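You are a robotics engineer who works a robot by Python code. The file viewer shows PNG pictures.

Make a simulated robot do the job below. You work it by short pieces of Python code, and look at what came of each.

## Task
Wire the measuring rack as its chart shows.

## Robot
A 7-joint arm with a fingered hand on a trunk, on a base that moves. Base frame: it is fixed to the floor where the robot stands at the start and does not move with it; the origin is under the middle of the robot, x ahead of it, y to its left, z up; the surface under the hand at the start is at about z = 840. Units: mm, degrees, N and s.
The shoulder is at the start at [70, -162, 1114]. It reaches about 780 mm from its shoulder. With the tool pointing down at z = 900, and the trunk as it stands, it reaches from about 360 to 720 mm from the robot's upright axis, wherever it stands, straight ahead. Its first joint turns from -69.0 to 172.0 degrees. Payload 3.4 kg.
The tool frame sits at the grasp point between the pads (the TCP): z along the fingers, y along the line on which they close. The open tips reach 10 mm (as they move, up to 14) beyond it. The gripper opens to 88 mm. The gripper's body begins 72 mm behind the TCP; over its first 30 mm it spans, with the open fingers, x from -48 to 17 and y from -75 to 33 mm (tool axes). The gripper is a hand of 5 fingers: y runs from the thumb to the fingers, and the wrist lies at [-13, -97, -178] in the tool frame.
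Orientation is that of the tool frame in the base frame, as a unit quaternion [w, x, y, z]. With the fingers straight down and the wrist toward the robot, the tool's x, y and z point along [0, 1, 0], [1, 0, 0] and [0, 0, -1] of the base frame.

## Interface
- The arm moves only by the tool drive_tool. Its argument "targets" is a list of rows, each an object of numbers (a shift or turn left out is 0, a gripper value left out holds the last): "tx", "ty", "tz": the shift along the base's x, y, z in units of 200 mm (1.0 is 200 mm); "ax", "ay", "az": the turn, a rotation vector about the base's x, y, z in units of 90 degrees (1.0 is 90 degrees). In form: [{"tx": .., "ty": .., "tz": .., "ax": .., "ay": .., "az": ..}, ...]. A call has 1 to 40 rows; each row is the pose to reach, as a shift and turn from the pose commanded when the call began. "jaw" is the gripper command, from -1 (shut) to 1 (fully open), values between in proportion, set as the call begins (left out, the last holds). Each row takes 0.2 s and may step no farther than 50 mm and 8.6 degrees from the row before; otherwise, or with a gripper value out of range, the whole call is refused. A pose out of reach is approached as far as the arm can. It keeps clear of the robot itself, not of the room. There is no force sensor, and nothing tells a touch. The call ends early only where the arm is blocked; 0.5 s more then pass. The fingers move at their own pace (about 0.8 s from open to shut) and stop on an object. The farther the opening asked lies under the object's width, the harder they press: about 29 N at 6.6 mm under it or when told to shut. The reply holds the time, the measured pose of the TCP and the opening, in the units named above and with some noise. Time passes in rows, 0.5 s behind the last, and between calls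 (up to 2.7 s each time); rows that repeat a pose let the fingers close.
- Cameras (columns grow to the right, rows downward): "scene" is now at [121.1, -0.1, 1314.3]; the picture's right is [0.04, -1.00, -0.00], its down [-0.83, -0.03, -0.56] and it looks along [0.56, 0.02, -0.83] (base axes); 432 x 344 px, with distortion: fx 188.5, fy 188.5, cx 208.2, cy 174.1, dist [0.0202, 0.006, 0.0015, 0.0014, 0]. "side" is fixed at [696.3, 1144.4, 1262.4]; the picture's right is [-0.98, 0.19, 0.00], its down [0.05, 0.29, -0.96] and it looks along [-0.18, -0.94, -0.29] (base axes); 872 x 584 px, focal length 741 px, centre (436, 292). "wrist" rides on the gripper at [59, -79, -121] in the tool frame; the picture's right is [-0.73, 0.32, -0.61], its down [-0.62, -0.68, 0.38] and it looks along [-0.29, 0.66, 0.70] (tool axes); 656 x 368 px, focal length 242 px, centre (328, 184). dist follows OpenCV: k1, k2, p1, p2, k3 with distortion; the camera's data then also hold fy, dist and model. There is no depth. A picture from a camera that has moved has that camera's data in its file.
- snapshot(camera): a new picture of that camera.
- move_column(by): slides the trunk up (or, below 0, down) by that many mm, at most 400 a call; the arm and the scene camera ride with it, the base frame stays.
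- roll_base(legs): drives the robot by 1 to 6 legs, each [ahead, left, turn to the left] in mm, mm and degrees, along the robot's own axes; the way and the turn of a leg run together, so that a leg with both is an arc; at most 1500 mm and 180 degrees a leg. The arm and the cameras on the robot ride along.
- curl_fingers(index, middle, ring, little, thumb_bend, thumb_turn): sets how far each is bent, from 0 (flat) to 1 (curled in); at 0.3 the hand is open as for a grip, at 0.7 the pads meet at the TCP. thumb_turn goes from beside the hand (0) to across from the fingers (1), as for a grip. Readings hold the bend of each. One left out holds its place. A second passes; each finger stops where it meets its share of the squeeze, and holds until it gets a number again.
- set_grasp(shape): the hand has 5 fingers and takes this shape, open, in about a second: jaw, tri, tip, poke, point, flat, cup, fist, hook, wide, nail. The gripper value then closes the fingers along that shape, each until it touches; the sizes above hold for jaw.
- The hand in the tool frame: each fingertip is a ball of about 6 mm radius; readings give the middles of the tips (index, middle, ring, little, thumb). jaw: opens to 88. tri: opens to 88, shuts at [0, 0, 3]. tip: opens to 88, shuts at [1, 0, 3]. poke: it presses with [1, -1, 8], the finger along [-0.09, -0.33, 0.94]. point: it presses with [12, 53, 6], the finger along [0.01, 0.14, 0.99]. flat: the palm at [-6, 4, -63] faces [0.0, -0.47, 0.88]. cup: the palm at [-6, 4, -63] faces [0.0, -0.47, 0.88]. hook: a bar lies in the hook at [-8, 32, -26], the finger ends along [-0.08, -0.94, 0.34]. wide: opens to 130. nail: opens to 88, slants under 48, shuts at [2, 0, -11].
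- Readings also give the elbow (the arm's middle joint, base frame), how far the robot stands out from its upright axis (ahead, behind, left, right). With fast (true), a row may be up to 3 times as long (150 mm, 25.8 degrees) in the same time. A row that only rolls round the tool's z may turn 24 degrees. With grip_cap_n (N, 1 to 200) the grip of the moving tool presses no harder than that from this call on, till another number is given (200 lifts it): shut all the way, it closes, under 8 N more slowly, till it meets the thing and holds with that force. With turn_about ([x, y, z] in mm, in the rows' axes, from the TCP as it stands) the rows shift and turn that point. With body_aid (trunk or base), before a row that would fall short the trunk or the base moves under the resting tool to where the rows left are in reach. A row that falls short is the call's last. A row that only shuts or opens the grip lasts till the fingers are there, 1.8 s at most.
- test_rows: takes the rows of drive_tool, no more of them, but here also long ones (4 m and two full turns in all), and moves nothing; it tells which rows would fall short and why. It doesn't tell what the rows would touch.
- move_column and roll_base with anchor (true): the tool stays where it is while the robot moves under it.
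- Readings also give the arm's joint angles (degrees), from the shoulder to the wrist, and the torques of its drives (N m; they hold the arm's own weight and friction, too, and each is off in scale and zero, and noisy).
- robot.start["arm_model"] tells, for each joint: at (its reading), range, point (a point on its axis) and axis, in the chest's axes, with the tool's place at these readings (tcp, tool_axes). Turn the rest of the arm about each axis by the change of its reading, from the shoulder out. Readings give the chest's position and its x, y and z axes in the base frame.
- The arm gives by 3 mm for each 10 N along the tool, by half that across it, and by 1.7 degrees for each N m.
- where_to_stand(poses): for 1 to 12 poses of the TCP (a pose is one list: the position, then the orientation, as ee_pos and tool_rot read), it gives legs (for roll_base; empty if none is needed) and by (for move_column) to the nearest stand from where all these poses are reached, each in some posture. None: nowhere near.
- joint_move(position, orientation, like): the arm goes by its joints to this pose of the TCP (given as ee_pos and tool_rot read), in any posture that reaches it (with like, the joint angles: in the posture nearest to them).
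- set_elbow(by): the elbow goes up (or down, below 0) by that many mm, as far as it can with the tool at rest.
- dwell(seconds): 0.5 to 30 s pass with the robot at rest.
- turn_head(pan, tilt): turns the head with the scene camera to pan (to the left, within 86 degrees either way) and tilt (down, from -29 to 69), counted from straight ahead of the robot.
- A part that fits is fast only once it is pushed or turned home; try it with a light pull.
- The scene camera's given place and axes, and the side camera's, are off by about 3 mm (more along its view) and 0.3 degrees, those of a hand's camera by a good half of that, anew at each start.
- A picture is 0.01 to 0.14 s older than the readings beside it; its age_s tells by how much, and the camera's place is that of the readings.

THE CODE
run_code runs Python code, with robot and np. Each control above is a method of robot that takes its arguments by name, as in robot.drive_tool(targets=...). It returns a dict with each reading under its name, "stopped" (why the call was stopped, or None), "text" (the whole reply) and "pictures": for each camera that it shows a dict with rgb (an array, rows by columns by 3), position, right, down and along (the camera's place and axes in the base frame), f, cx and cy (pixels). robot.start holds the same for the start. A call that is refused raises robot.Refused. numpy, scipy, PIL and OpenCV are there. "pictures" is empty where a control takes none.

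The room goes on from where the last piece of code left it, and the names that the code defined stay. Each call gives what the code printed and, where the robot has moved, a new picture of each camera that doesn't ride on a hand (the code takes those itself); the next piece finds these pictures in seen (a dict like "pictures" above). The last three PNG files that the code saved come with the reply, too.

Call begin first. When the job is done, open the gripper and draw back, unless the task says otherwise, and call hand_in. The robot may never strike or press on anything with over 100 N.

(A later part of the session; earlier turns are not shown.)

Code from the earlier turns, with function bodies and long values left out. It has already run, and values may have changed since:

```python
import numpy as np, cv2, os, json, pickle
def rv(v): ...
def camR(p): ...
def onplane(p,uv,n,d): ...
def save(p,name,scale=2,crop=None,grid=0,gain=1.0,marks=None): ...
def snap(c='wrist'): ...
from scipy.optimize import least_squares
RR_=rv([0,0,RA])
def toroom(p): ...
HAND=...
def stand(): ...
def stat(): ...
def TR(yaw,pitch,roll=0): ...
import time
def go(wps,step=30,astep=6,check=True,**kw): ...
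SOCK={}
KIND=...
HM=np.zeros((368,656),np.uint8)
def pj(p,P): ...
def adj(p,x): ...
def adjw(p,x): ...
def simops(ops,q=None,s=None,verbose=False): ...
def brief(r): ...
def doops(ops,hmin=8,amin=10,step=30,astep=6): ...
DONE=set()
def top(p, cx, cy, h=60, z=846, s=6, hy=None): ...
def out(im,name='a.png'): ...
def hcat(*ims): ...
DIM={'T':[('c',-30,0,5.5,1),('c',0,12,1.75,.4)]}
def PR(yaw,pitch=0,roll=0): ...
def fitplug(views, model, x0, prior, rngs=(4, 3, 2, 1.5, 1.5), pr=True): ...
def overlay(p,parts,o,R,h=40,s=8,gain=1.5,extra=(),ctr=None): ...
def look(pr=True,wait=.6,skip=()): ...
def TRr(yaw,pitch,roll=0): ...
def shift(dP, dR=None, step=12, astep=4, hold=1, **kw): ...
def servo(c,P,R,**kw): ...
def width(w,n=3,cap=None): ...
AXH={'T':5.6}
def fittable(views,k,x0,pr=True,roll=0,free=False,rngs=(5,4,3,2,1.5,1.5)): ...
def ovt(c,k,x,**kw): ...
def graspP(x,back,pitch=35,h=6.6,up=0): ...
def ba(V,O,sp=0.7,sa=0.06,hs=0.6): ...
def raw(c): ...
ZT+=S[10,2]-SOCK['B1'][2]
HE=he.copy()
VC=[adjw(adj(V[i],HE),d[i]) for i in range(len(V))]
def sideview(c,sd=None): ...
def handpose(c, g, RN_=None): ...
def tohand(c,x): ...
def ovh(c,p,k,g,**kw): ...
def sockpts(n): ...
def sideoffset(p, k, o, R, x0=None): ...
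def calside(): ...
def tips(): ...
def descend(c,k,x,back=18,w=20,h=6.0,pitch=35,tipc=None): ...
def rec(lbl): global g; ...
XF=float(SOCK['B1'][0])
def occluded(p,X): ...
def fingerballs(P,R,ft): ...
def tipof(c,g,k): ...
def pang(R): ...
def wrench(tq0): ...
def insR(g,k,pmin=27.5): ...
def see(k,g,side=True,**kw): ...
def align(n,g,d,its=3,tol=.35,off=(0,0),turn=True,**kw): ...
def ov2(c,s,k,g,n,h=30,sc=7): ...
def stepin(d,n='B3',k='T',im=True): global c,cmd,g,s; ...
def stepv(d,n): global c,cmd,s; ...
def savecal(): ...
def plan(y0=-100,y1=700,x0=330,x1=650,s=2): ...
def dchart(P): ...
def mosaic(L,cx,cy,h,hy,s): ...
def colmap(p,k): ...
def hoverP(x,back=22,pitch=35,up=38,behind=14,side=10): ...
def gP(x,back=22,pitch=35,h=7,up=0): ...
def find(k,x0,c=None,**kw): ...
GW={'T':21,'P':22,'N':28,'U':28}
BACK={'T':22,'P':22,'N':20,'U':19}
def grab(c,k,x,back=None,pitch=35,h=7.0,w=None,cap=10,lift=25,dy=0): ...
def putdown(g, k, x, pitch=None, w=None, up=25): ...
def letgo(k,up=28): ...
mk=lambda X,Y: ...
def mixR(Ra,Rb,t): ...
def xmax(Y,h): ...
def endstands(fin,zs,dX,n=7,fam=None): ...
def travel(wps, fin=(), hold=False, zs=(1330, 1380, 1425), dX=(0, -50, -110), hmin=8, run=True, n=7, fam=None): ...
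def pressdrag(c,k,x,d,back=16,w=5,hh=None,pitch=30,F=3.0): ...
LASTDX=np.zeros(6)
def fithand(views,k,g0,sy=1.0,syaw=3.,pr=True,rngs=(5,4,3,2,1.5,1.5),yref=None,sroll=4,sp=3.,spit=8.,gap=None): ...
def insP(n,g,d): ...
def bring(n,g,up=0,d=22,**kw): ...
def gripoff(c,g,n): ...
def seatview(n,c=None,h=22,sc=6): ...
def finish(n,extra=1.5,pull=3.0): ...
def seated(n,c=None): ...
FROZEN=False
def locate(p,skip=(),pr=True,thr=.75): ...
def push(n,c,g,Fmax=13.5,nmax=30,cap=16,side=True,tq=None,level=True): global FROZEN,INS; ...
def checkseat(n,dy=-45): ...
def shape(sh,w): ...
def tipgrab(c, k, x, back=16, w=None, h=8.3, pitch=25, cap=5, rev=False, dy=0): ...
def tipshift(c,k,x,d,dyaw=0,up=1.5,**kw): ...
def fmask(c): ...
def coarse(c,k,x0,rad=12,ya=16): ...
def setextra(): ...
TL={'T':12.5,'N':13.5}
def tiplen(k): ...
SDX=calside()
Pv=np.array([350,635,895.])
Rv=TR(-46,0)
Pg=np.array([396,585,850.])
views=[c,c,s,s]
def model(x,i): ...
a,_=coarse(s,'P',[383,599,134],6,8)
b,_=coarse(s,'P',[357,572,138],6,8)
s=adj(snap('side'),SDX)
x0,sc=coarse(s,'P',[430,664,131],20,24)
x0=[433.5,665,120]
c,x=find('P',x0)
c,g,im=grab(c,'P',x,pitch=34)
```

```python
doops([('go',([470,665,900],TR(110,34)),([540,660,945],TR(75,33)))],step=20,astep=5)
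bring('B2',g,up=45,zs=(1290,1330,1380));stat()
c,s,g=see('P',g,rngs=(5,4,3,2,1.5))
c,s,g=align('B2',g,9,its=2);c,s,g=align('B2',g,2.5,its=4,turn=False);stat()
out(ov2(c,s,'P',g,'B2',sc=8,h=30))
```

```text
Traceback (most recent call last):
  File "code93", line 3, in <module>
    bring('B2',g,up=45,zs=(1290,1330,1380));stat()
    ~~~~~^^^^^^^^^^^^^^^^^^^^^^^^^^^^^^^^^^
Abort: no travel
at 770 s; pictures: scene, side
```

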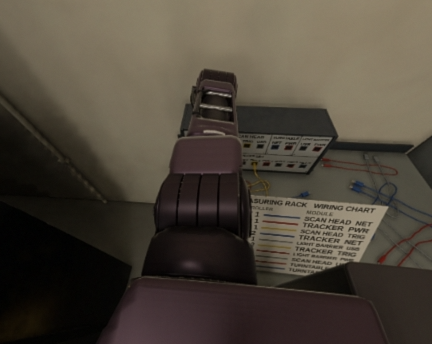

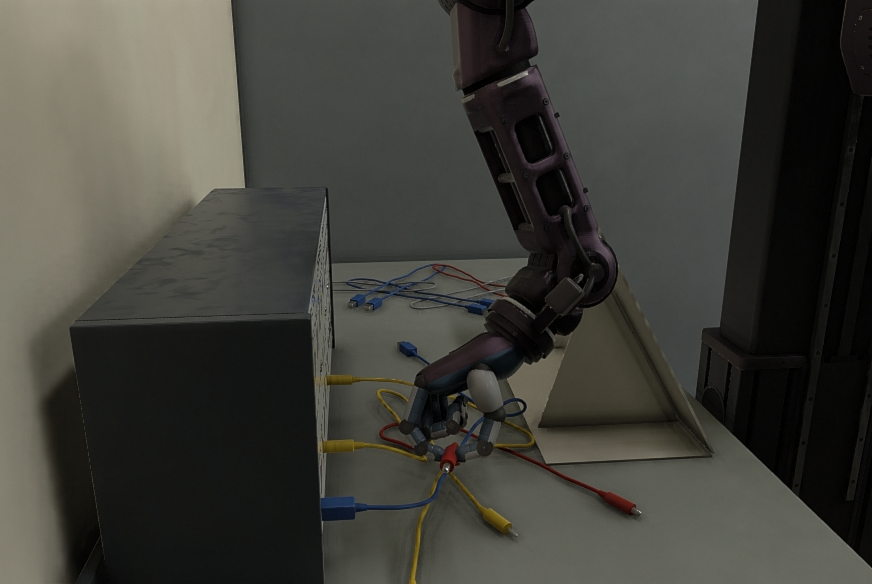

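```python
P,R=insP('B2',g,22);fin=insP('B2',g,-12);W=[(P+[-8,0,45],R),(P,R)]
L=[]
for X,Y in [(25,480),(0,520),(-30,570),(-60,650),(-60,720),(-55,790),(-40,830)]:
  for z in (1290,1335,1380):
    ops=[('go',([550,620,945],TR(50,33))),('anchor',min(X,-60) if Y>560 else X,stand()[1]),('anchor',min(X,-60) if Y>560 else X,Y),('anchor',X,Y),('acol',z),('go',*W)];r=simops(ops+[('go',fin)])
    L.append((r['ok'],min(r['mm'],abs(r['q'][5])),ops,brief(r)))
L.sort(key=lambda a:(-a[0],-a[1]))
for a in L[:6]: print(a[3])
```

```text
{'ok': True, 'mm': 7, 'arm': 56, 'hand': -1, 'leg': 58, 'q': array([   4.,   73.,  -66.,   69.,   58.,  -68., -154.]), 'me': 13, 's': array([  25.,  480.,   90., 1380.])}
{'ok': True, 'mm': 7, 'arm': 56, 'hand': -1, 'leg': 52, 'q': array([  -4.,   93.,  -68.,   86.,   65.,  -60., -151.]), 'me': 21, 's': array([   0.,  520.,   90., 1290.])}
{'ok': True, 'mm': 7, 'arm': 56, 'hand': -1, 'leg': 52, 'q': array([  -1.,   84.,  -70.,   77.,   62.,  -60., -153.]), 'me': 19, 's': array([   0.,  520.,   90., 1335.])}
{'ok': True, 'mm': 7, 'arm': 56, 'hand': -1, 'leg': 52, 'q': array([   0.,   75.,  -70.,   65.,   61.,  -59., -156.]), 'me': 16, 's': array([   0.,  520.,   90., 1380.])}
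{'ok': True, 'mm': 7, 'arm': 56, 'hand': -1, 'leg': 52, 'q': array([ -14.,   93.,  -69.,   80.,   68.,  -48., -153.]), 'me': 19, 's': array([ -30.,  570.,   90., 1290.])}
{'ok': True, 'mm': 7, 'arm': 56, 'hand': -1, 'leg': 52, 'q': array([  -8.,   84.,  -73.,   70.,   66.,  -49., -156.]), 'me': 16, 's': array([ -30.,  570.,   90., 1335.])}
at 770 s; pictures: none, as the robot has not moved
```

```python
HAND[0]=(np.array([59,-82,-123.5])+np.array([.29,-.66,-.70])*10,21);HAND[8]=((0,-30,-28),9);HAND[9]=((4,28,-28),9);HP=np.array([h[0] for h in HAND],float);HR=np.array([h[1] for h in HAND],float)
ops=[('go',([550,620,945],TR(50,33))),('anchor',0,480),('anchor',0,520),('acol',1335),('go',*W)];print(brief(simops(ops)))
doops(ops,hmin=3,step=15,astep=4);stat()
c,s,g=see('P',g,rngs=(5,4,3,2,1.5))
c,s,g=align('B2',g,9,its=2);c,s,g=align('B2',g,2.5,its=4,turn=False);stat()
out(ov2(c,s,'P',g,'B2',sc=8,h=30))
```

```text
{'ok': True, 'mm': 7, 'arm': 56, 'hand': 12, 'leg': 52, 'q': array([  -2.,   85.,  -70.,   86.,   59.,  -63., -145.]), 'me': 18, 's': array([   0.,  520.,   90., 1335.])}
t 781.7 P [598.3 583.2 889.8] ypr [ 0.4 32.7  0. ] q [  -4.   85.  -68.   86.   58.  -64. -144.] elb [ 465.  595. 1281.] w 5.7 stand [   0.  519.   90. 1338.] clr ('rack', 109.2)
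B2 tip [-7.7  0.5  0.5] ang [-0.   9.2 -0.2] g [19.6 -2.8  0.2  2.  15.5 -0.2] loc 0 cam gap 39.1
B2 tip [-4.6  2.4  0.8] ang [-0.1  9.4 -0.1] g [20.4 -4.  -1.6  2.1 15.7 -0.2] loc 0 cam gap 35.7
t 790.5 P [617.7 581.7 886.6] ypr [-1.9 28.9  0. ] q [  -3.   84.  -67.   78.   67.  -61. -156.] elb [ 459.  597. 1282.] w 5.7 stand [  -0.  520.   90. 1338.] clr ('rack', 76.5)
at 791 s; pictures: scene, side, a.png
```

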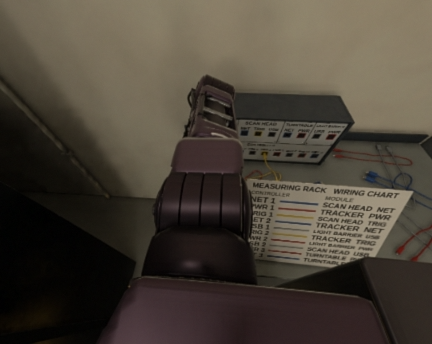

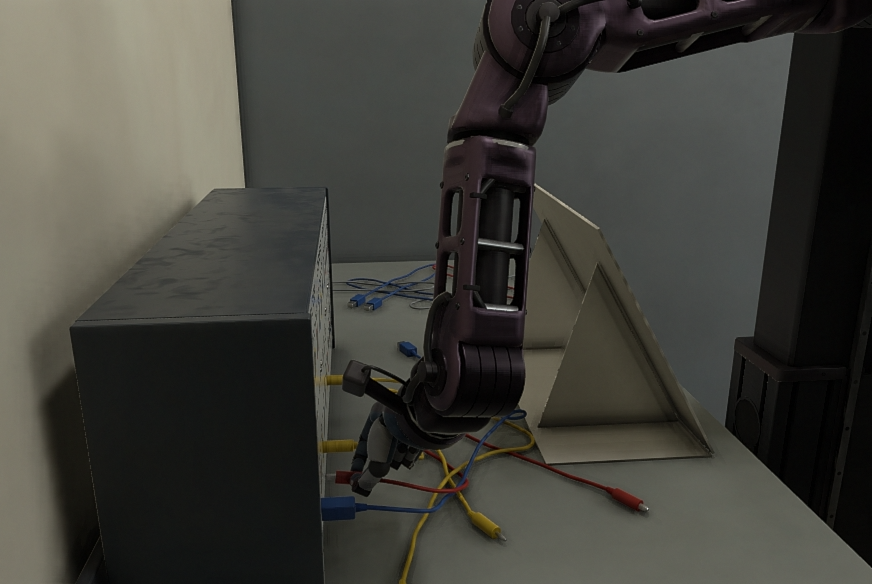

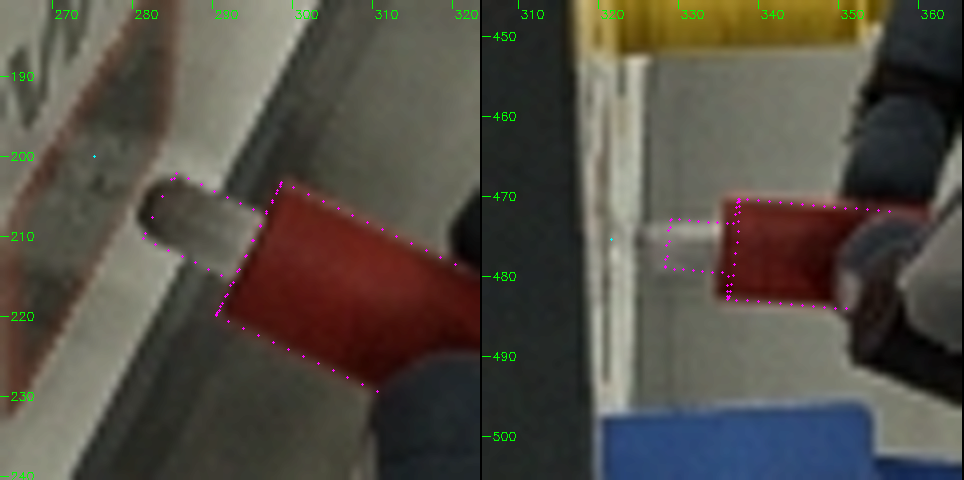

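```python
lib=r'''
TS=4;TY0,TZ0=675.,1078.
def buildtex(L):
    Y,Z=np.meshgrid(TY0-(np.arange(570*TS)+.5)/TS,TZ0-(np.arange(218*TS)+.5)/TS);P=np.stack([np.full_like(Y,XF),Y,Z],-1)
    acc=np.zeros(Y.shape+(3,),np.float32);ws=np.zeros(Y.shape,np.float32);hm=cv2.dilate(HM,np.ones((13,13),np.uint8))
    ok0=np.ones((368,656),np.uint8)-hm;ok0[:2]=0;ok0[-2:]=0;ok0[:,:2]=0;ok0[:,-2:]=0;dist=np.minimum(cv2.distanceTransform(ok0,cv2.DIST_L2,3)/12,1)
    for p in L:
        uv,d=pj(p,P);uv[d<10]=-9;u,v=uv[...,0].astype(np.float32),uv[...,1].astype(np.float32)
        r=np.linalg.norm(P-toroom(p['position']),axis=-1);res=(XF-toroom(p['position'])[0])/r**2
        w=cv2.remap(dist,u,v,cv2.INTER_LINEAR)*(res*200)**6*(res>.0016)
        im=cv2.remap(p['rgb'].astype(np.float32),u,v,cv2.INTER_CUBIC);im*=120/np.percentile(im[w>0].mean(-1),70) if (w>0).sum()>100 else 1
        acc+=im*w[...,None].astype(np.float32);ws+=w
    return acc/(ws[...,None]+1e-12),(ws>1e-6).astype(np.float32)
def hp(im):
    im=np.sqrt(np.maximum(im.astype(np.float32),0)+6);return cv2.GaussianBlur(im,(0,0),.8)-cv2.GaussianBlur(im,(0,0),4)
_U,_V=np.meshgrid((np.arange(656*2)+.5)/2-.5,(np.arange(368*2)+.5)/2-.5)
_D=np.stack([(_U-328)/241.8,(_V-184)/241.8,np.ones_like(_U)],-1).astype(np.float32)
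def renderpanel(c):
    o=toroom(c['position']);D=_D@(RR_.T@camR(c)).T.astype(np.float32);t=(XF-o[0])/np.maximum(D[...,0],1e-4)
    u=((TY0-(o[1]+t*D[...,1]))*TS-.5).astype(np.float32);v=((TZ0-(o[2]+t*D[...,2]))*TS-.5).astype(np.float32)
    u=np.clip(u,-50,5000);v=np.clip(v,-50,5000)
    im=cv2.resize(cv2.remap(TEXB,u,v,cv2.INTER_LINEAR,borderMode=cv2.BORDER_REPLICATE),(656,368),interpolation=cv2.INTER_AREA)
    m=cv2.resize(cv2.remap(TEXM,u,v,cv2.INTER_LINEAR)*(D[...,0]>.085*np.linalg.norm(D,axis=-1)),(656,368),interpolation=cv2.INTER_AREA)
    return im,m>.99
def plugmask(c):
    m=cv2.dilate(HM,np.ones((7,7),np.uint8));cv2.fillPoly(m,[np.array([(268,188),(330,175),(360,300),(290,300),(262,222)],np.int32)],1)
    for n in DONE:
        X=np.array([SOCK[n]+[a,b,d] for a in(0,-45) for b in(-10,10) for d in(-8,8)]);uv,z=pj(c,X)
        if z.min()>5: cv2.fillConvexPoly(m,cv2.convexHull(np.clip(uv,-2000,3000).astype(np.int32)),1)
    return m
def tiles(c,obs,sr,h=11):
    ref,m=renderpanel(c);m=m&(plugmask(c)==0);R=hp(ref);g=R.mean(-1);gy,gx=np.gradient(g);O=[]
    for v in range(h+sr,368-h-sr,12):
        for u in range(h+sr,656-h-sr,12):
            sl=np.s_[v-h:v+h+1,u-h:u+h+1];mm=m[sl]
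            if mm.mean()<.8: continue
            A=np.array([[(gx[sl]**2*mm).mean(),(gx[sl]*gy[sl]*mm).mean()],[(gx[sl]*gy[sl]*mm).mean(),(gy[sl]**2*mm).mean()]]);w,E=np.linalg.eigh(A)
            if w[1]<.012: continue
            r=cv2.matchTemplate(obs[v-h-sr:v+h+sr+1,u-h-sr:u+h+sr+1],R[sl],cv2.TM_CCORR_NORMED,mask=None if mm.all() else np.repeat(mm[...,None],3,2).astype(np.float32))
            gg=np.arange(-sr,sr+1);j,i=np.unravel_index((r-.004*(gg[:,None]**2+gg[None]**2)).argmax(),r.shape)
            if r[j,i]<.72 or min(i,j)<1 or max(i,j)>2*sr-1: continue
            b=np.array([r[j,i+1]-r[j,i-1],r[j+1,i]-r[j-1,i]])/2;xy=(r[j+1,i+1]+r[j-1,i-1]-r[j+1,i-1]-r[j-1,i+1])/4
            H=-np.array([[r[j,i+1]+r[j,i-1]-2*r[j,i],xy],[xy,r[j+1,i]+r[j-1,i]-2*r[j,i]]]);d=np.clip(np.linalg.solve(H+np.eye(2)*.01,b),-1,1)
            W=(E*np.array([np.sqrt(max(w[0]/w[1]-.06,0)),1])).T*min(1,(r[j,i]-.65)/.25)
            O.append(((u,v),np.array([u+i-sr,v+j-sr])+d,W))
    return O
def locate(p,skip=(),pr=True,thr=.75):
    'fz'
    global LASTDX
    c=adj(p,HE)
    if FROZEN: c=adjw(c,LASTDX);c['dx']=LASTDX.copy();c['n']=0;return c
    x=np.zeros(6);obs=hp(p['rgb']);n=0;rms=0
    if toroom(c['position'])[0]<XF-10:
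      for sr in(5,3,2):
        cc=adjw(c,x);O=tiles(cc,obs,sr);n=len(O)
        if n<4: break
        PP=toroom(np.atleast_2d(onplane(cc,[o[0] for o in O],RR_[:,0],XF)));UV=np.array([o[1] for o in O]);W=np.array([o[2] for o in O])
        s=least_squares(lambda x:np.r_[(np.einsum('nij,nj->ni',W,pj(adjw(c,x),PP)[0]-UV)/.3).ravel(),x/np.array([1.2]*3+[.08]*3)],x,loss='cauchy' if sr<5 else 'soft_l1');x=s.x;rms=np.sqrt((s.fun[:2*n]**2).mean())*.3
    if np.abs(x[:3]).max()>4 or n<4: x=np.zeros(6);n=0
    c=adjw(c,x);c['dx']=x;c['n']=n;LASTDX=x.copy()
    if pr: print('loc',n,x.round(2),'rms',round(rms,2))
    return c
'''
open('lib27.py','w').write(lib); exec(lib)
TEX,TEXM=buildtex(VC[:10]);TEXB=cv2.GaussianBlur(TEX,(0,0),1.0);pickle.dump((TEX,TEXM),open('tex.pkl','wb'))
out(save(np.clip(TEX*1.4,0,255).astype(np.uint8),None,.55),'b.png')
t0=time.time();c=look();print(time.time()-t0)
g=np.array([19.6,-2.8,0.2,2,15,0]);c,s,g=see('P',g);print(g.round(1),(tipof(c,g,'P')-SOCK['B2']).round(1),pang(handpose(c,g)[1]))
out(hcat(ov2(c,s,'P',g,'B2',sc=7,h=30),save(np.clip(renderpanel(c)[0]*1.5,0,255).astype(np.uint8),None,7,(260,180,320,240))))
```

```text
loc 161 [ 1.05 -0.41  0.12 -0.47 -0.14  0.04] rms 0.2
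4.161997318267822
[19.5 -2.4  1.   1.9 14.9  0. ] [-3.1 -1.7 -1.5] [-0.1   8.82 -0.3 ]
at 792 s; pictures: scene, side, b.png, a.png
```

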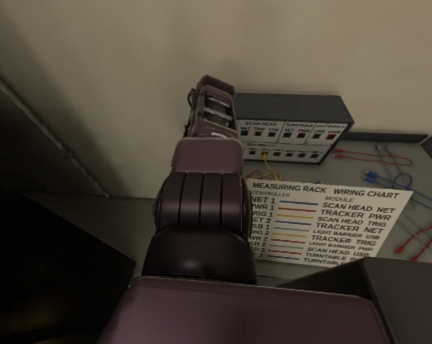

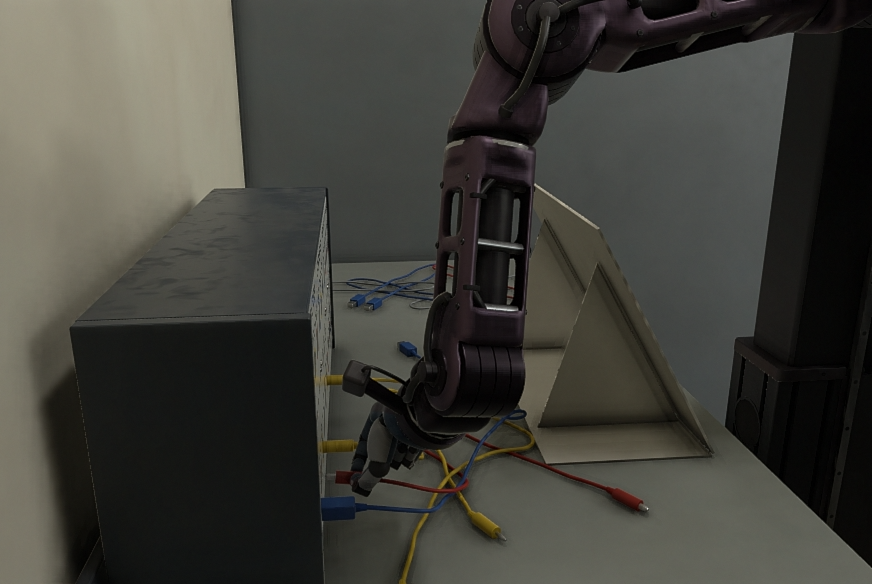

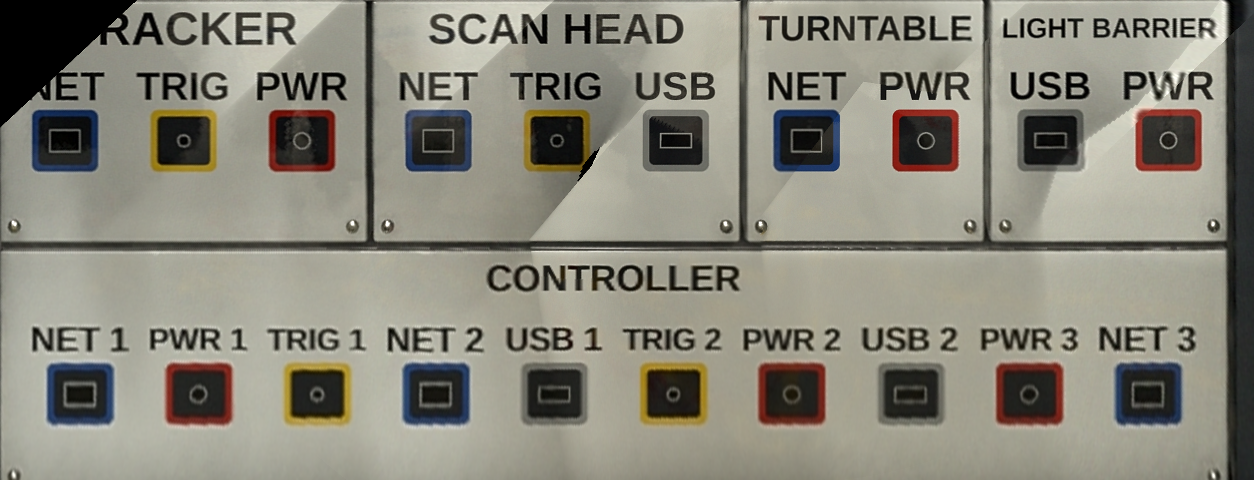

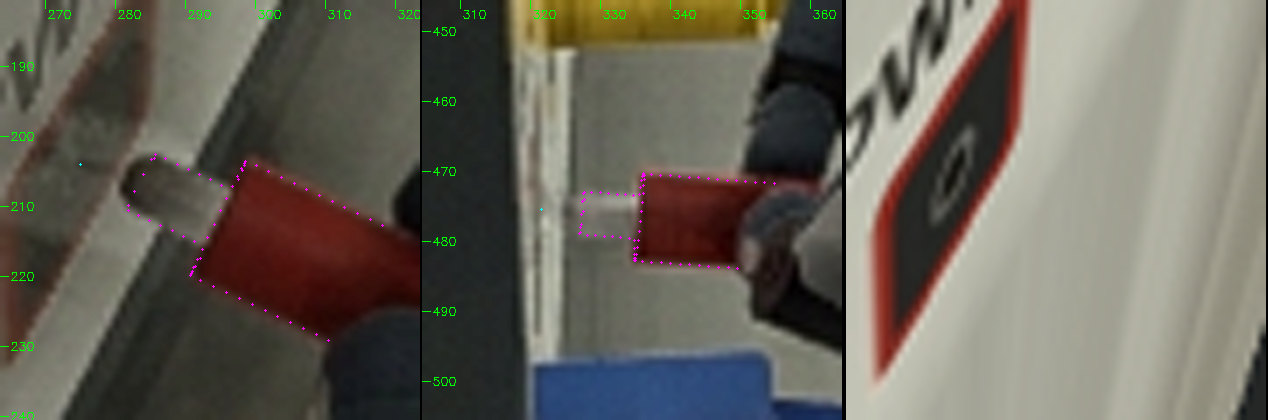

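```python
lib=open('lib27.py').read().replace("[1.2]*3+[.08]*3","[1.2]*3+[.2]*3").replace("sr,12)","sr,15)");open('lib27.py','w').write(lib);exec(lib)
lib=open('lib24.py').read()
lib=lib[lib.index('def push'):].replace("FROZEN=True;INS","INS").replace("        shift(d,step=2);g1","        FROZEN=gap<26\n        shift(d,step=2);g1");open('lib28.py','w').write(lib);exec(lib)
c,s,g=align('B2',g,2.2,its=4,turn=False)
c,s,g,res=push('B2',c,g)
out(hcat(ov2(c,s,'P',g,'B2',sc=6),seatview('B2',c)))
```

```text
B2 tip [-2.1  0.1 -0.2] ang [-0.1  8.8 -0.1] g [19.6 -2.4  1.   2.  15.   0. ] loc 111 cam gap 33.8
-2.1(0,0,0) -1.0(0,-0,0) 0.0(0,-0,0) 0.8(1,0,1) 1.7(2,0,0) 2.7(3,1,1) 2.8(4,-0,0) 3.2(5,1,1) 4.0(6,1,1) 4.8(7,-2,-0) 5.3(8,-1,1) 5.8(6,-1,1) 5.9(8,0,0) 6.4(9,1,-0) 7.2(10,-0,-0) 6.9(10,1,0) 9.9(10,1,0)
push: home F [9.5 1.1 0.4] ang [ 1.6  6.6 -0.1] g [13.2 -1.6  1.4  3.8 13.1  0. ] gap 15.7 fingers -15.2
at 812 s; pictures: scene, side, a.png
```

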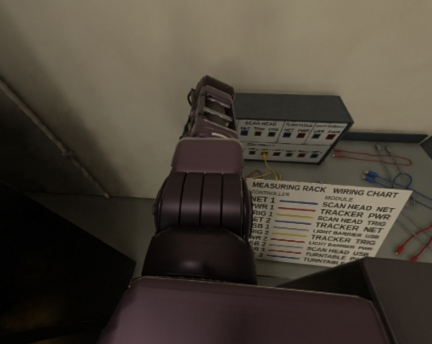

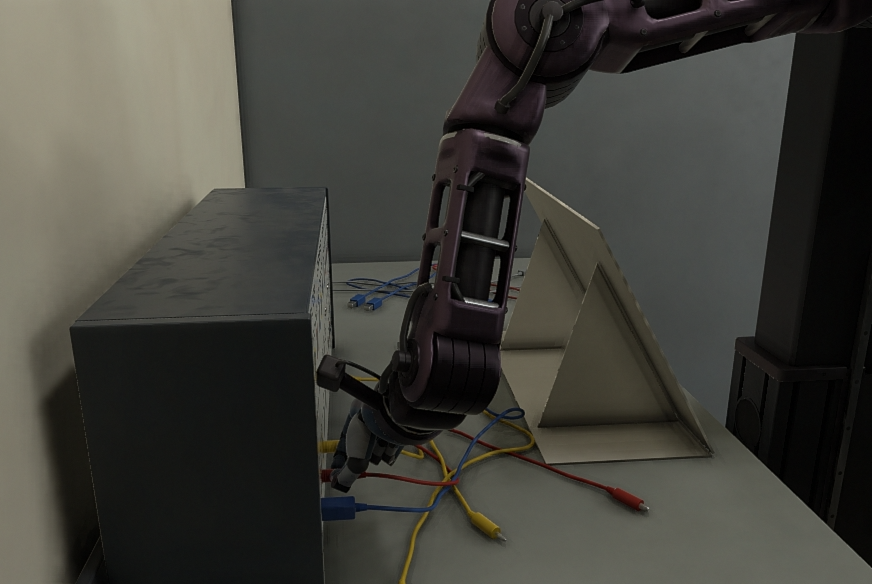

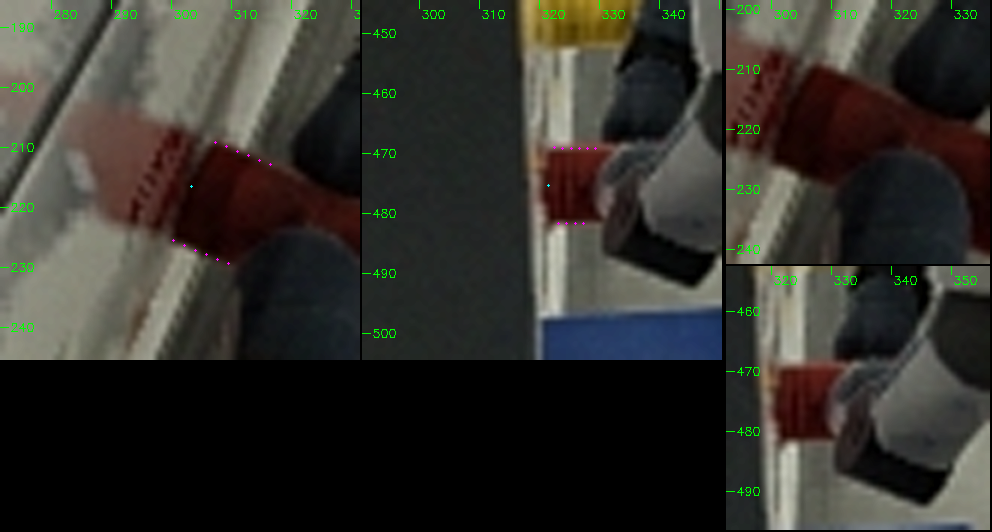

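```python
lib=r'''
def finish(n,extra=1.5,pull=3.0,w=None):
    global FROZEN
    k=KIND[n];tq0=INS['tq0'];ims=[];FROZEN=True
    try:
        if extra: shift([extra,0,0],step=2)
        f1=wrench(tq0)[0];ims.append(seatview(n))
        shift([-max(2,f1/2.2),0,0],step=2)
        for i in range(6):
            f=wrench(tq0)[0]
            if f<-pull: break
            shift([-1.2,0,0])
        ims.append(seatview(n));print('pressed',round(f1,1),'pulled',round(f,1),'after',i)
        shift([min(2.5,max(0,-f/2)),0,0]);width(w or 2*DIM[k][0][3]+8,5);shift([-3,0,22],step=5);DONE.add(n);setextra()
    finally: FROZEN=False
    return hcat(*ims)
'''
open('lib29.py','w').write(lib); exec(lib)
im=finish('B2',extra=2);out(hcat(im,checkseat('B2')));savecal()
```

```text
pressed 10.0 pulled -4.4 after 4
B2 seated [ 0.2  0.5  0.3 -2.6  2.2  0. ]
at 823 s; pictures: scene, side, a.png
```

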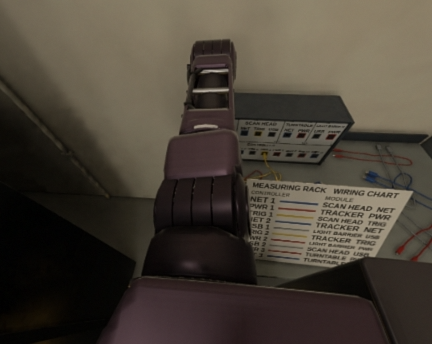

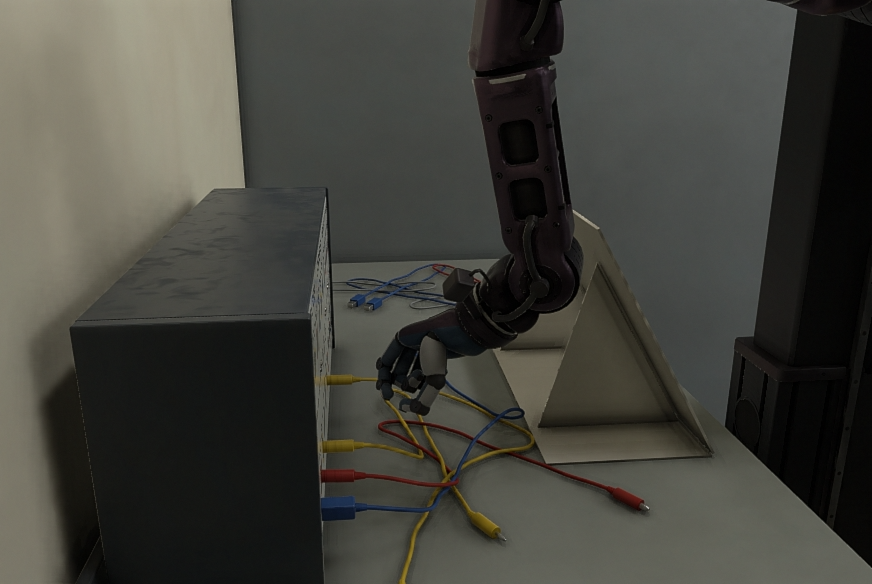

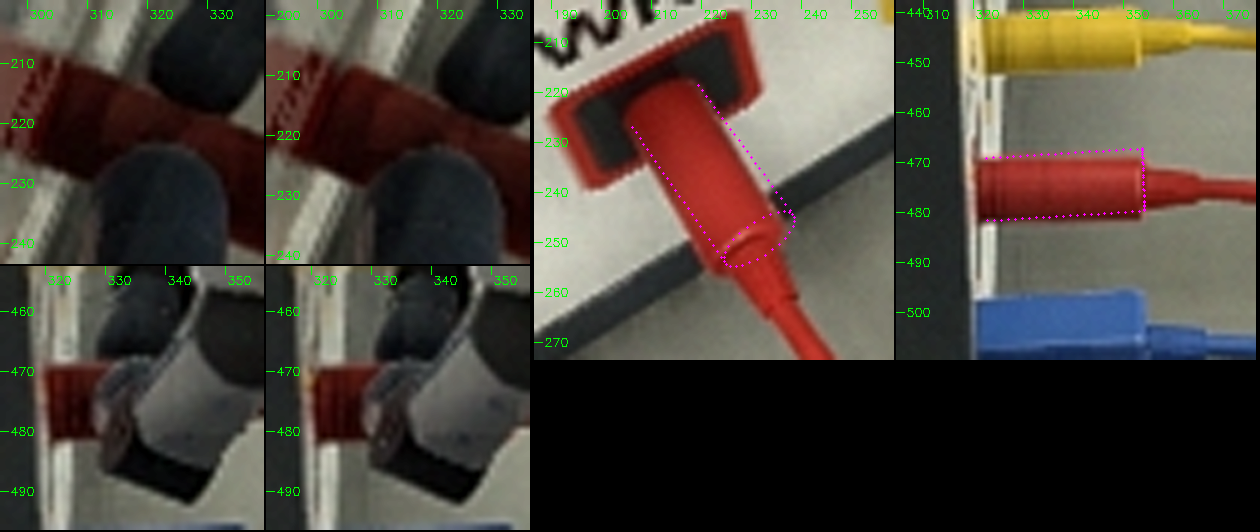

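```python
doops([('go',([570,520,1090],TR(40,15)))])
out(plan(-100,700,330,650,2))
```

```text
at 825 s; pictures: scene, side, a.png
```

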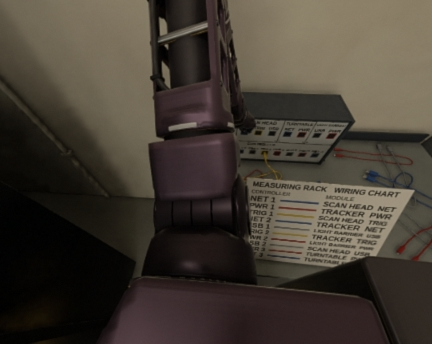

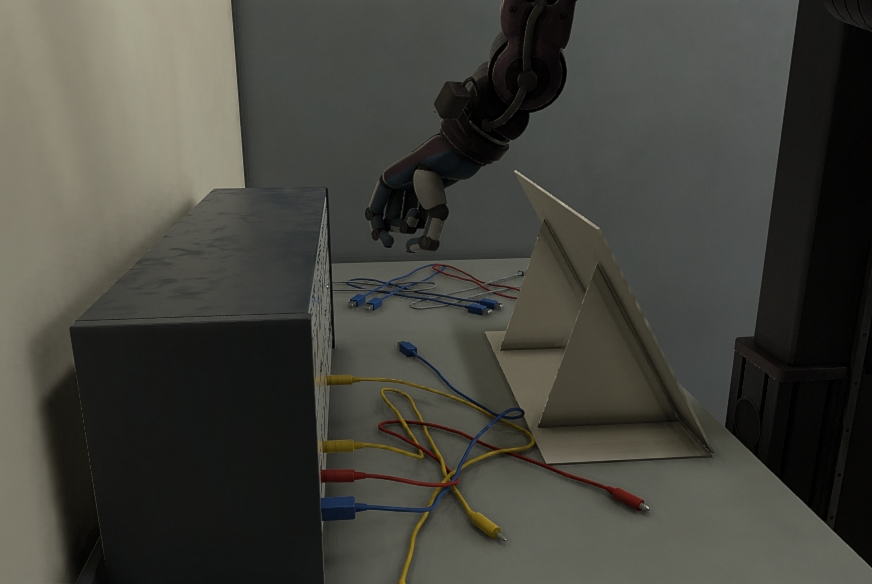

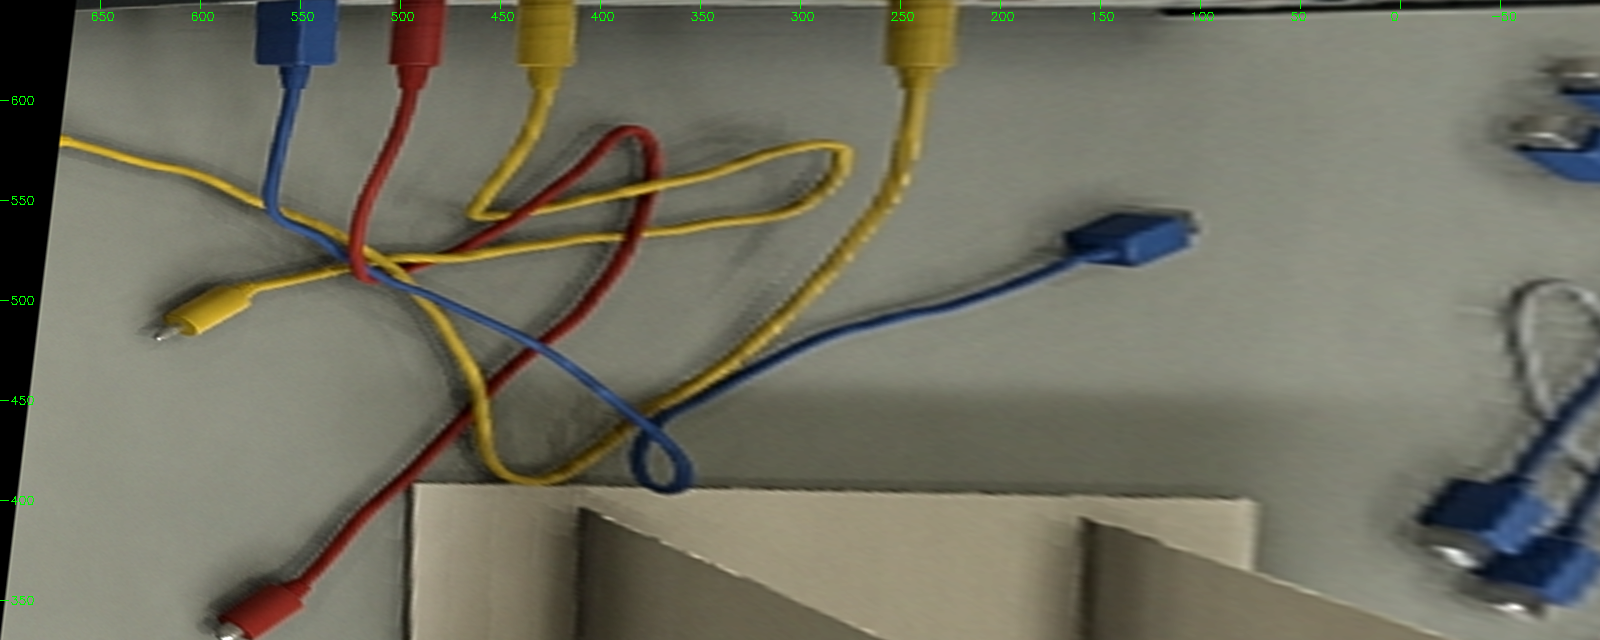

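```python
s=adj(snap('side'),SDX);x0,sc=coarse(s,'N',[538,122,-73],14,12);print(x0,sc)
mid=x0[:2]-PR(x0[2])[:2,0]*15
Pa=np.r_[mid+[22,5],ZT+8.3+2.8];Ra=TR(10,5)
doops([('go',([560,480,990],TR(20,15)))]);shape('tip',2)
travel([(Pa+[-30,20,90],Ra),(Pa+[-45,0,45],Ra)],[(Pa,Ra),(Pa+[-90,-15,0],Ra)],zs=(1335,1380));stat()
c,x=find('N',x0);out(hcat(ovt(c,'N',x,s=5),top(c,530,130,50,z=ZT+7,s=4,hy=60)))
```

```text
[535.51 121.04 -81.  ] 0.73
t 826.3 P [559.6 480.2 984. ] ypr [19.9 15.1 -0. ] q [ -24.  110.  -82.  113.   32.  -31. -130.] elb [ 456.  626. 1408.] w 20.0 stand [  -2.  519.   90. 1335.] clr ('chart', 80.8)
Traceback (most recent call last):
  File "code100", line 5, in <module>
    doops([('go',([560,480,990],TR(20,15)))]);shape('tip',2)
    ~~~~~^^^^^^^^^^^^^^^^^^^^^^^^^^^^^^^^^^^^
Abort: go fell short t: 826.3
ee_pos: [592.5, 439.0, 984.0]
tool_rot: [-0.018, 0.982, 0.136, 0.13]
grip_width: 20.0
shape: nail
bend: [0.71, 0.93, 0.95, 0.96, 0.5, 1.0]
fingertips: [[2.3, 15.8, -10.1], [-6.6, -2.7, -39.2], [-20.9, -6.0, -47.0], [-31.7, -6.5, -51.8], [2.6, -17.3, -10.3]]
joint angles: [-24.2, 110.2, -81.
at 826 s; pictures: scene, side
```

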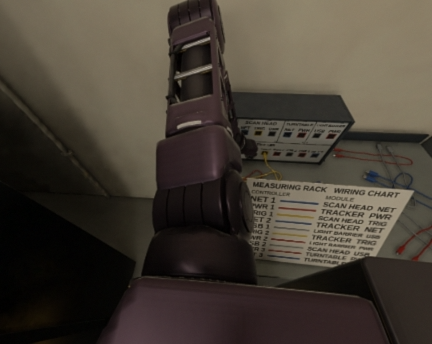

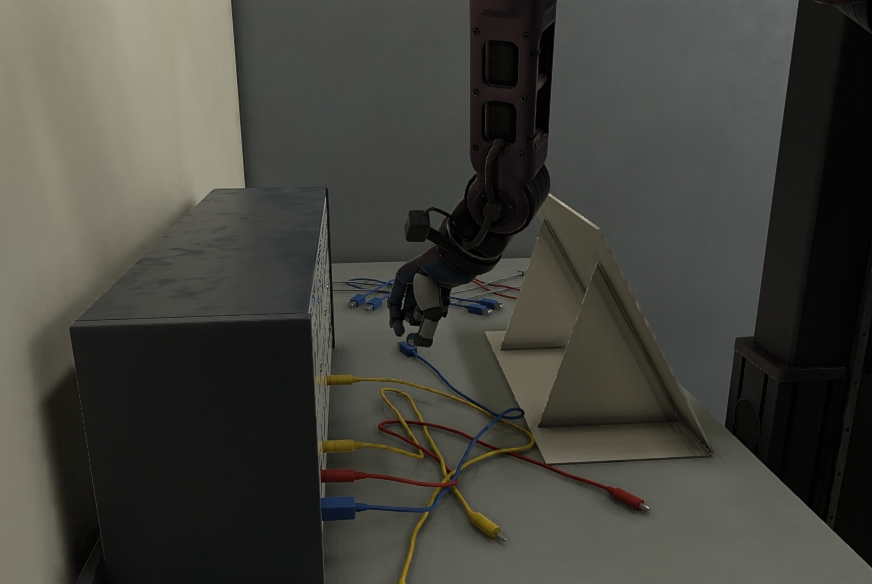

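```python
lib=open('lib7.py').read();lib=lib[lib.index('def go('):].replace("pa)>6:","pa)>10:").replace("+r['text'][:300]","");open('lib30.py','w').write(lib);exec(lib)
shape('tip',2)
travel([(Pa+[-30,20,90],Ra),(Pa+[-45,0,45],Ra)],[(Pa,Ra),(Pa+[-90,-15,0],Ra)],zs=(1335,1380));stat()
c,x=find('N',x0);out(hcat(ovt(c,'N',x,s=5),top(c,530,130,50,z=ZT+7,s=4,hy=60)))
```

```text
travel A [  25.  305.   90. 1335.] mm 24 34 arm 56 25 hand 64 ex 0 q [ -26.   78.  -91.   98.   17.  -31. -111.]
t 837.2 P [510.9 139.5 893.3] ypr [10.2  5.3 -0.1] q [ -24.   88.  -95.  100.   18.  -24. -112.] elb [ 490.  360. 1298.] w 1.6 stand [  27.  306.   90. 1336.] clr ('chart', 54.3)
found [536.5 133.  845.5 -68.7   0.   -0. ] score 0.93
at 838 s; pictures: scene, side, a.png
```

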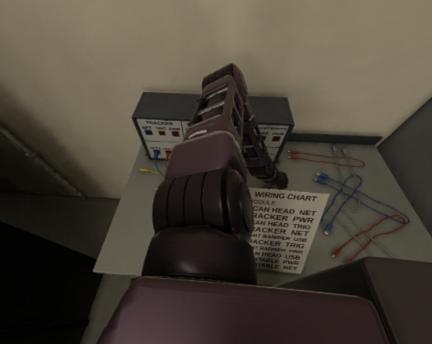

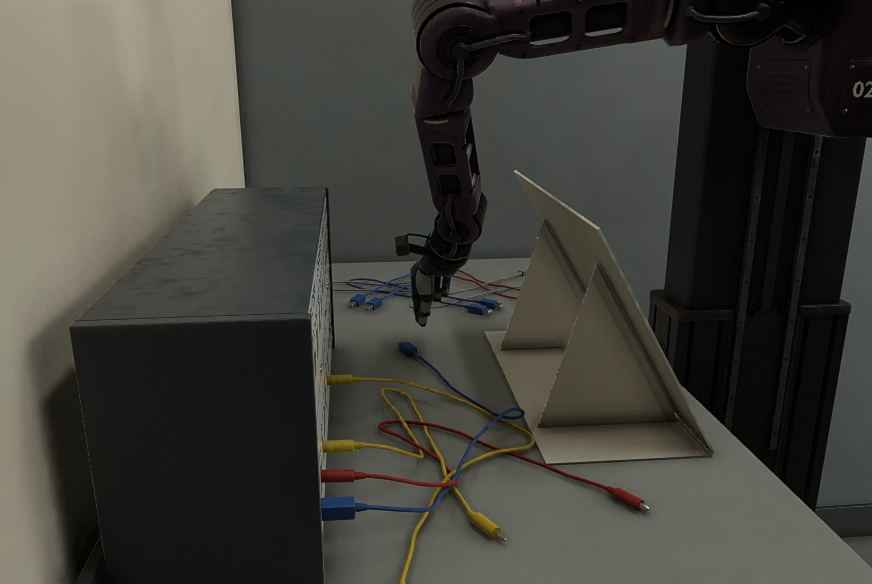

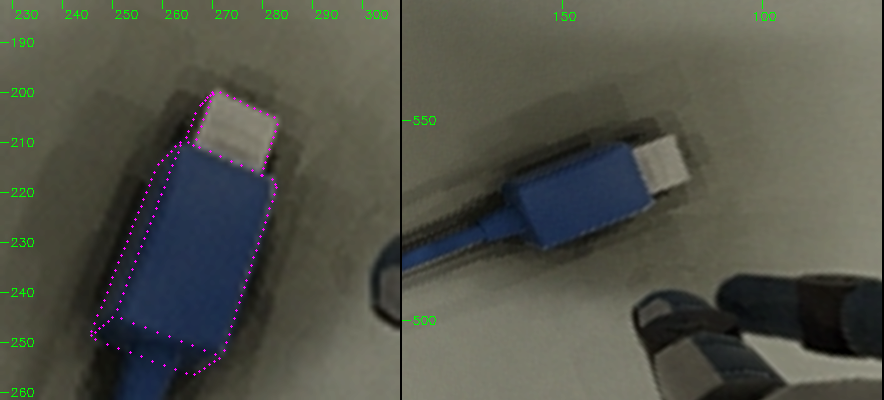

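```python
Ra=TRr(15,5);Pa=np.array([551,155,ZT+8.5+2.8])
servo(c,Pa+[0,0,35],Ra);c=look(pr=False);servo(c,Pa+[0,0,3],Ra,step=6);c=look(pr=False);servo(c,Pa,Ra)
shift([-74,-16,0],rv([0,0,-8]),step=6);shift([8,0,40],step=8)
c,x=find('N',[464,125,-80],rad=16,ya=24);out(hcat(top(c,470,140,50,z=ZT+7,s=4,hy=70),plan(50,450,380,600,1)))
```

```text
found [464.2 139.3 845.5 -76.1   0.    0. ] score 0.6
at 848 s; pictures: scene, side, a.png
```

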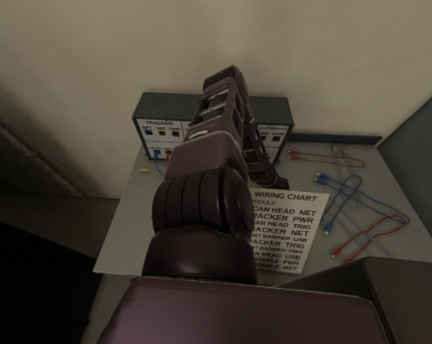

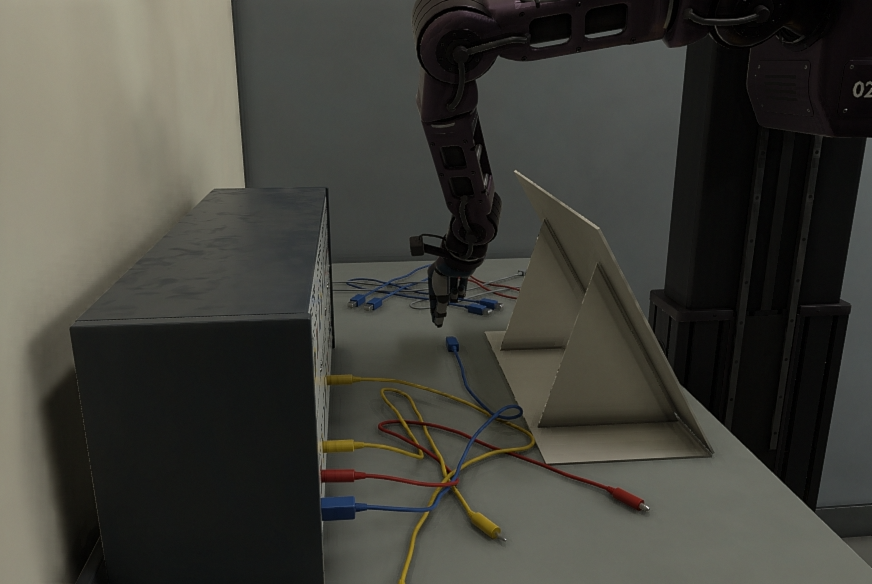

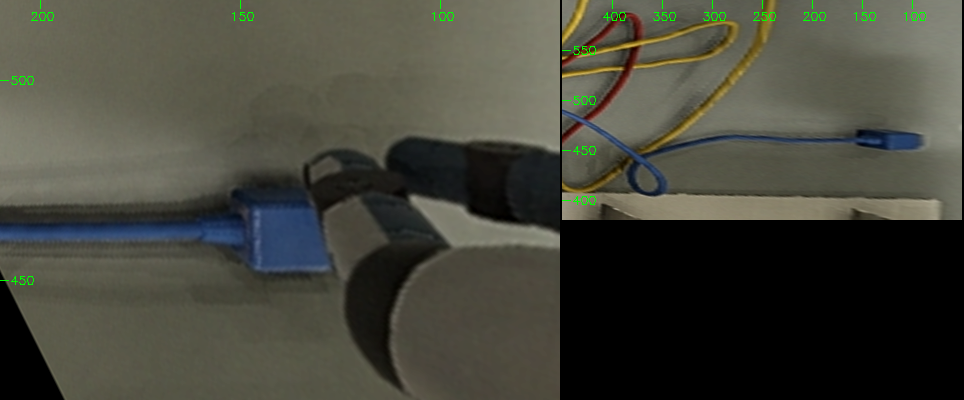

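```python
lib=r'''
def hover(x0,k,via=None,zs=(1290,1335,1380,1425),dX=(0,-50,-110),pitch=35,tz=70,extra=(),**kw):
    P,R=hoverP(x0,BACK[k],pitch=pitch,**kw);travel([(P+[0,0,tz],R),(P,R)] if via is None else [via,(P,R)],[gP(x0,BACK[k],pitch)]+list(extra),zs=zs,dX=dX)
def separate(k,x0,d,dyaw=0,rad=10,**kw):
    c,x=find(k,x0,rad=rad);im0=ovt(c,k,x,s=4,h=40)
    im=tipshift(c,k,x,d,dyaw=dyaw,**kw)
    x1=[x[0]+d[0],x[1]+d[1],x[3]+dyaw];go([hoverP(x1,BACK[k],up=42,behind=15,side=8)]);shape('nail',GW[k])
    c,x=find(k,x1,rad=14,ya=20);return c,x,hcat(im0,ovt(c,k,x,s=4,h=40))
'''
open('lib31.py','w').write(lib); exec(lib)
x0=[583,-67,58]
doops([('go',([540,130,960],TR(20,20)))])
hover(x0,'N',up=45);stat()
c,x,im=separate('N',x0,[8,55],dyaw=12);out(im)
```

```text
travel A [  25.   30.   90. 1425.] mm 10 25 arm 27 57 hand 41 ex 49 q [-25.  42. -94.  35. -26. -50. -93.]
t 855.9 P [ 573.9 -101.5  880.7] ypr [58.1 35.   0.2] q [-28.  52. -96.  55. -25. -62. -92.] elb [ 410.    0. 1241.] w 1.6 stand [  25.   32.   90. 1424.] clr ('chart', 84.6)
found [581.9 -69.2 845.5  59.2  -0.    0. ] score 0.93
tip down err [ 0.5 -1.2 -1.3] F [-0.2  0.1 -0.3]
(10.6, [1.1, 11.2, 4.1], [-0.6, -13.7, 3.8])
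found [587.4 -12.8 845.5  66.1   0.   -0. ] score 0.93
at 876 s; pictures: scene, side, a.png
```

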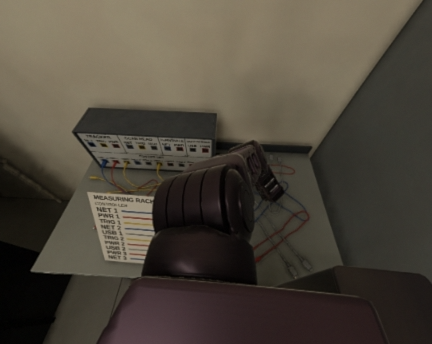

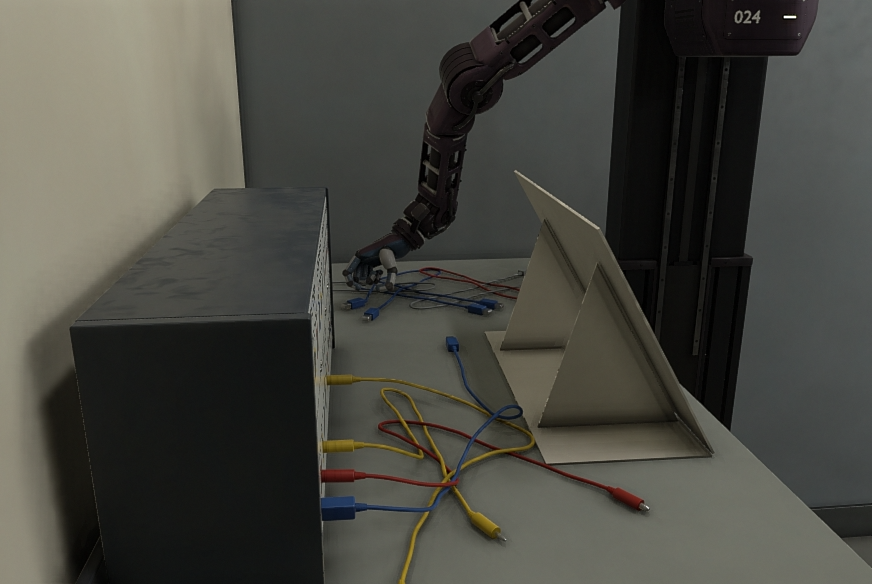

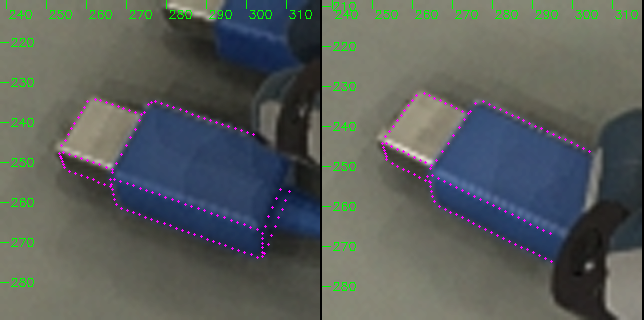

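```python
c,g,im=grab(c,'N',x)
doops([('go',([570,10,920],TR(65,34)))],step=15)
travel([([565,400,945],TR(55,33))],hold=True,zs=(1335,1380));print(tips())
c,s,g=see('N',g,side=False,rngs=(5,4,3,2,1.5));print(g.round(1))
out(hcat(im,ovh(c,c,'N',g,h=35,s=5),plan(-400,450,330,800,1)))
```

```text
down err [-1.1 -0.6 -0.6] F [ 0.8  0.9 -2.7]
hold [19.1 -3.2  1.8  4.8  5.6  0.1] (6.4, [1.9, 8.4, -8.4], [0.5, -14.4, -10.6])
travel A [ -25.  195.   90. 1380.] mm 9 9 arm 15 15 hand 44 ex 2 q [   6.   86.  -75.   96.   14.  -60. -156.]
(6.3, [1.9, 8.4, -8.4], [0.9, -15.0, -10.7])
[18.9 -3.4  1.6  5.3  6.1  3.5]
at 896 s; pictures: scene, side, a.png
```

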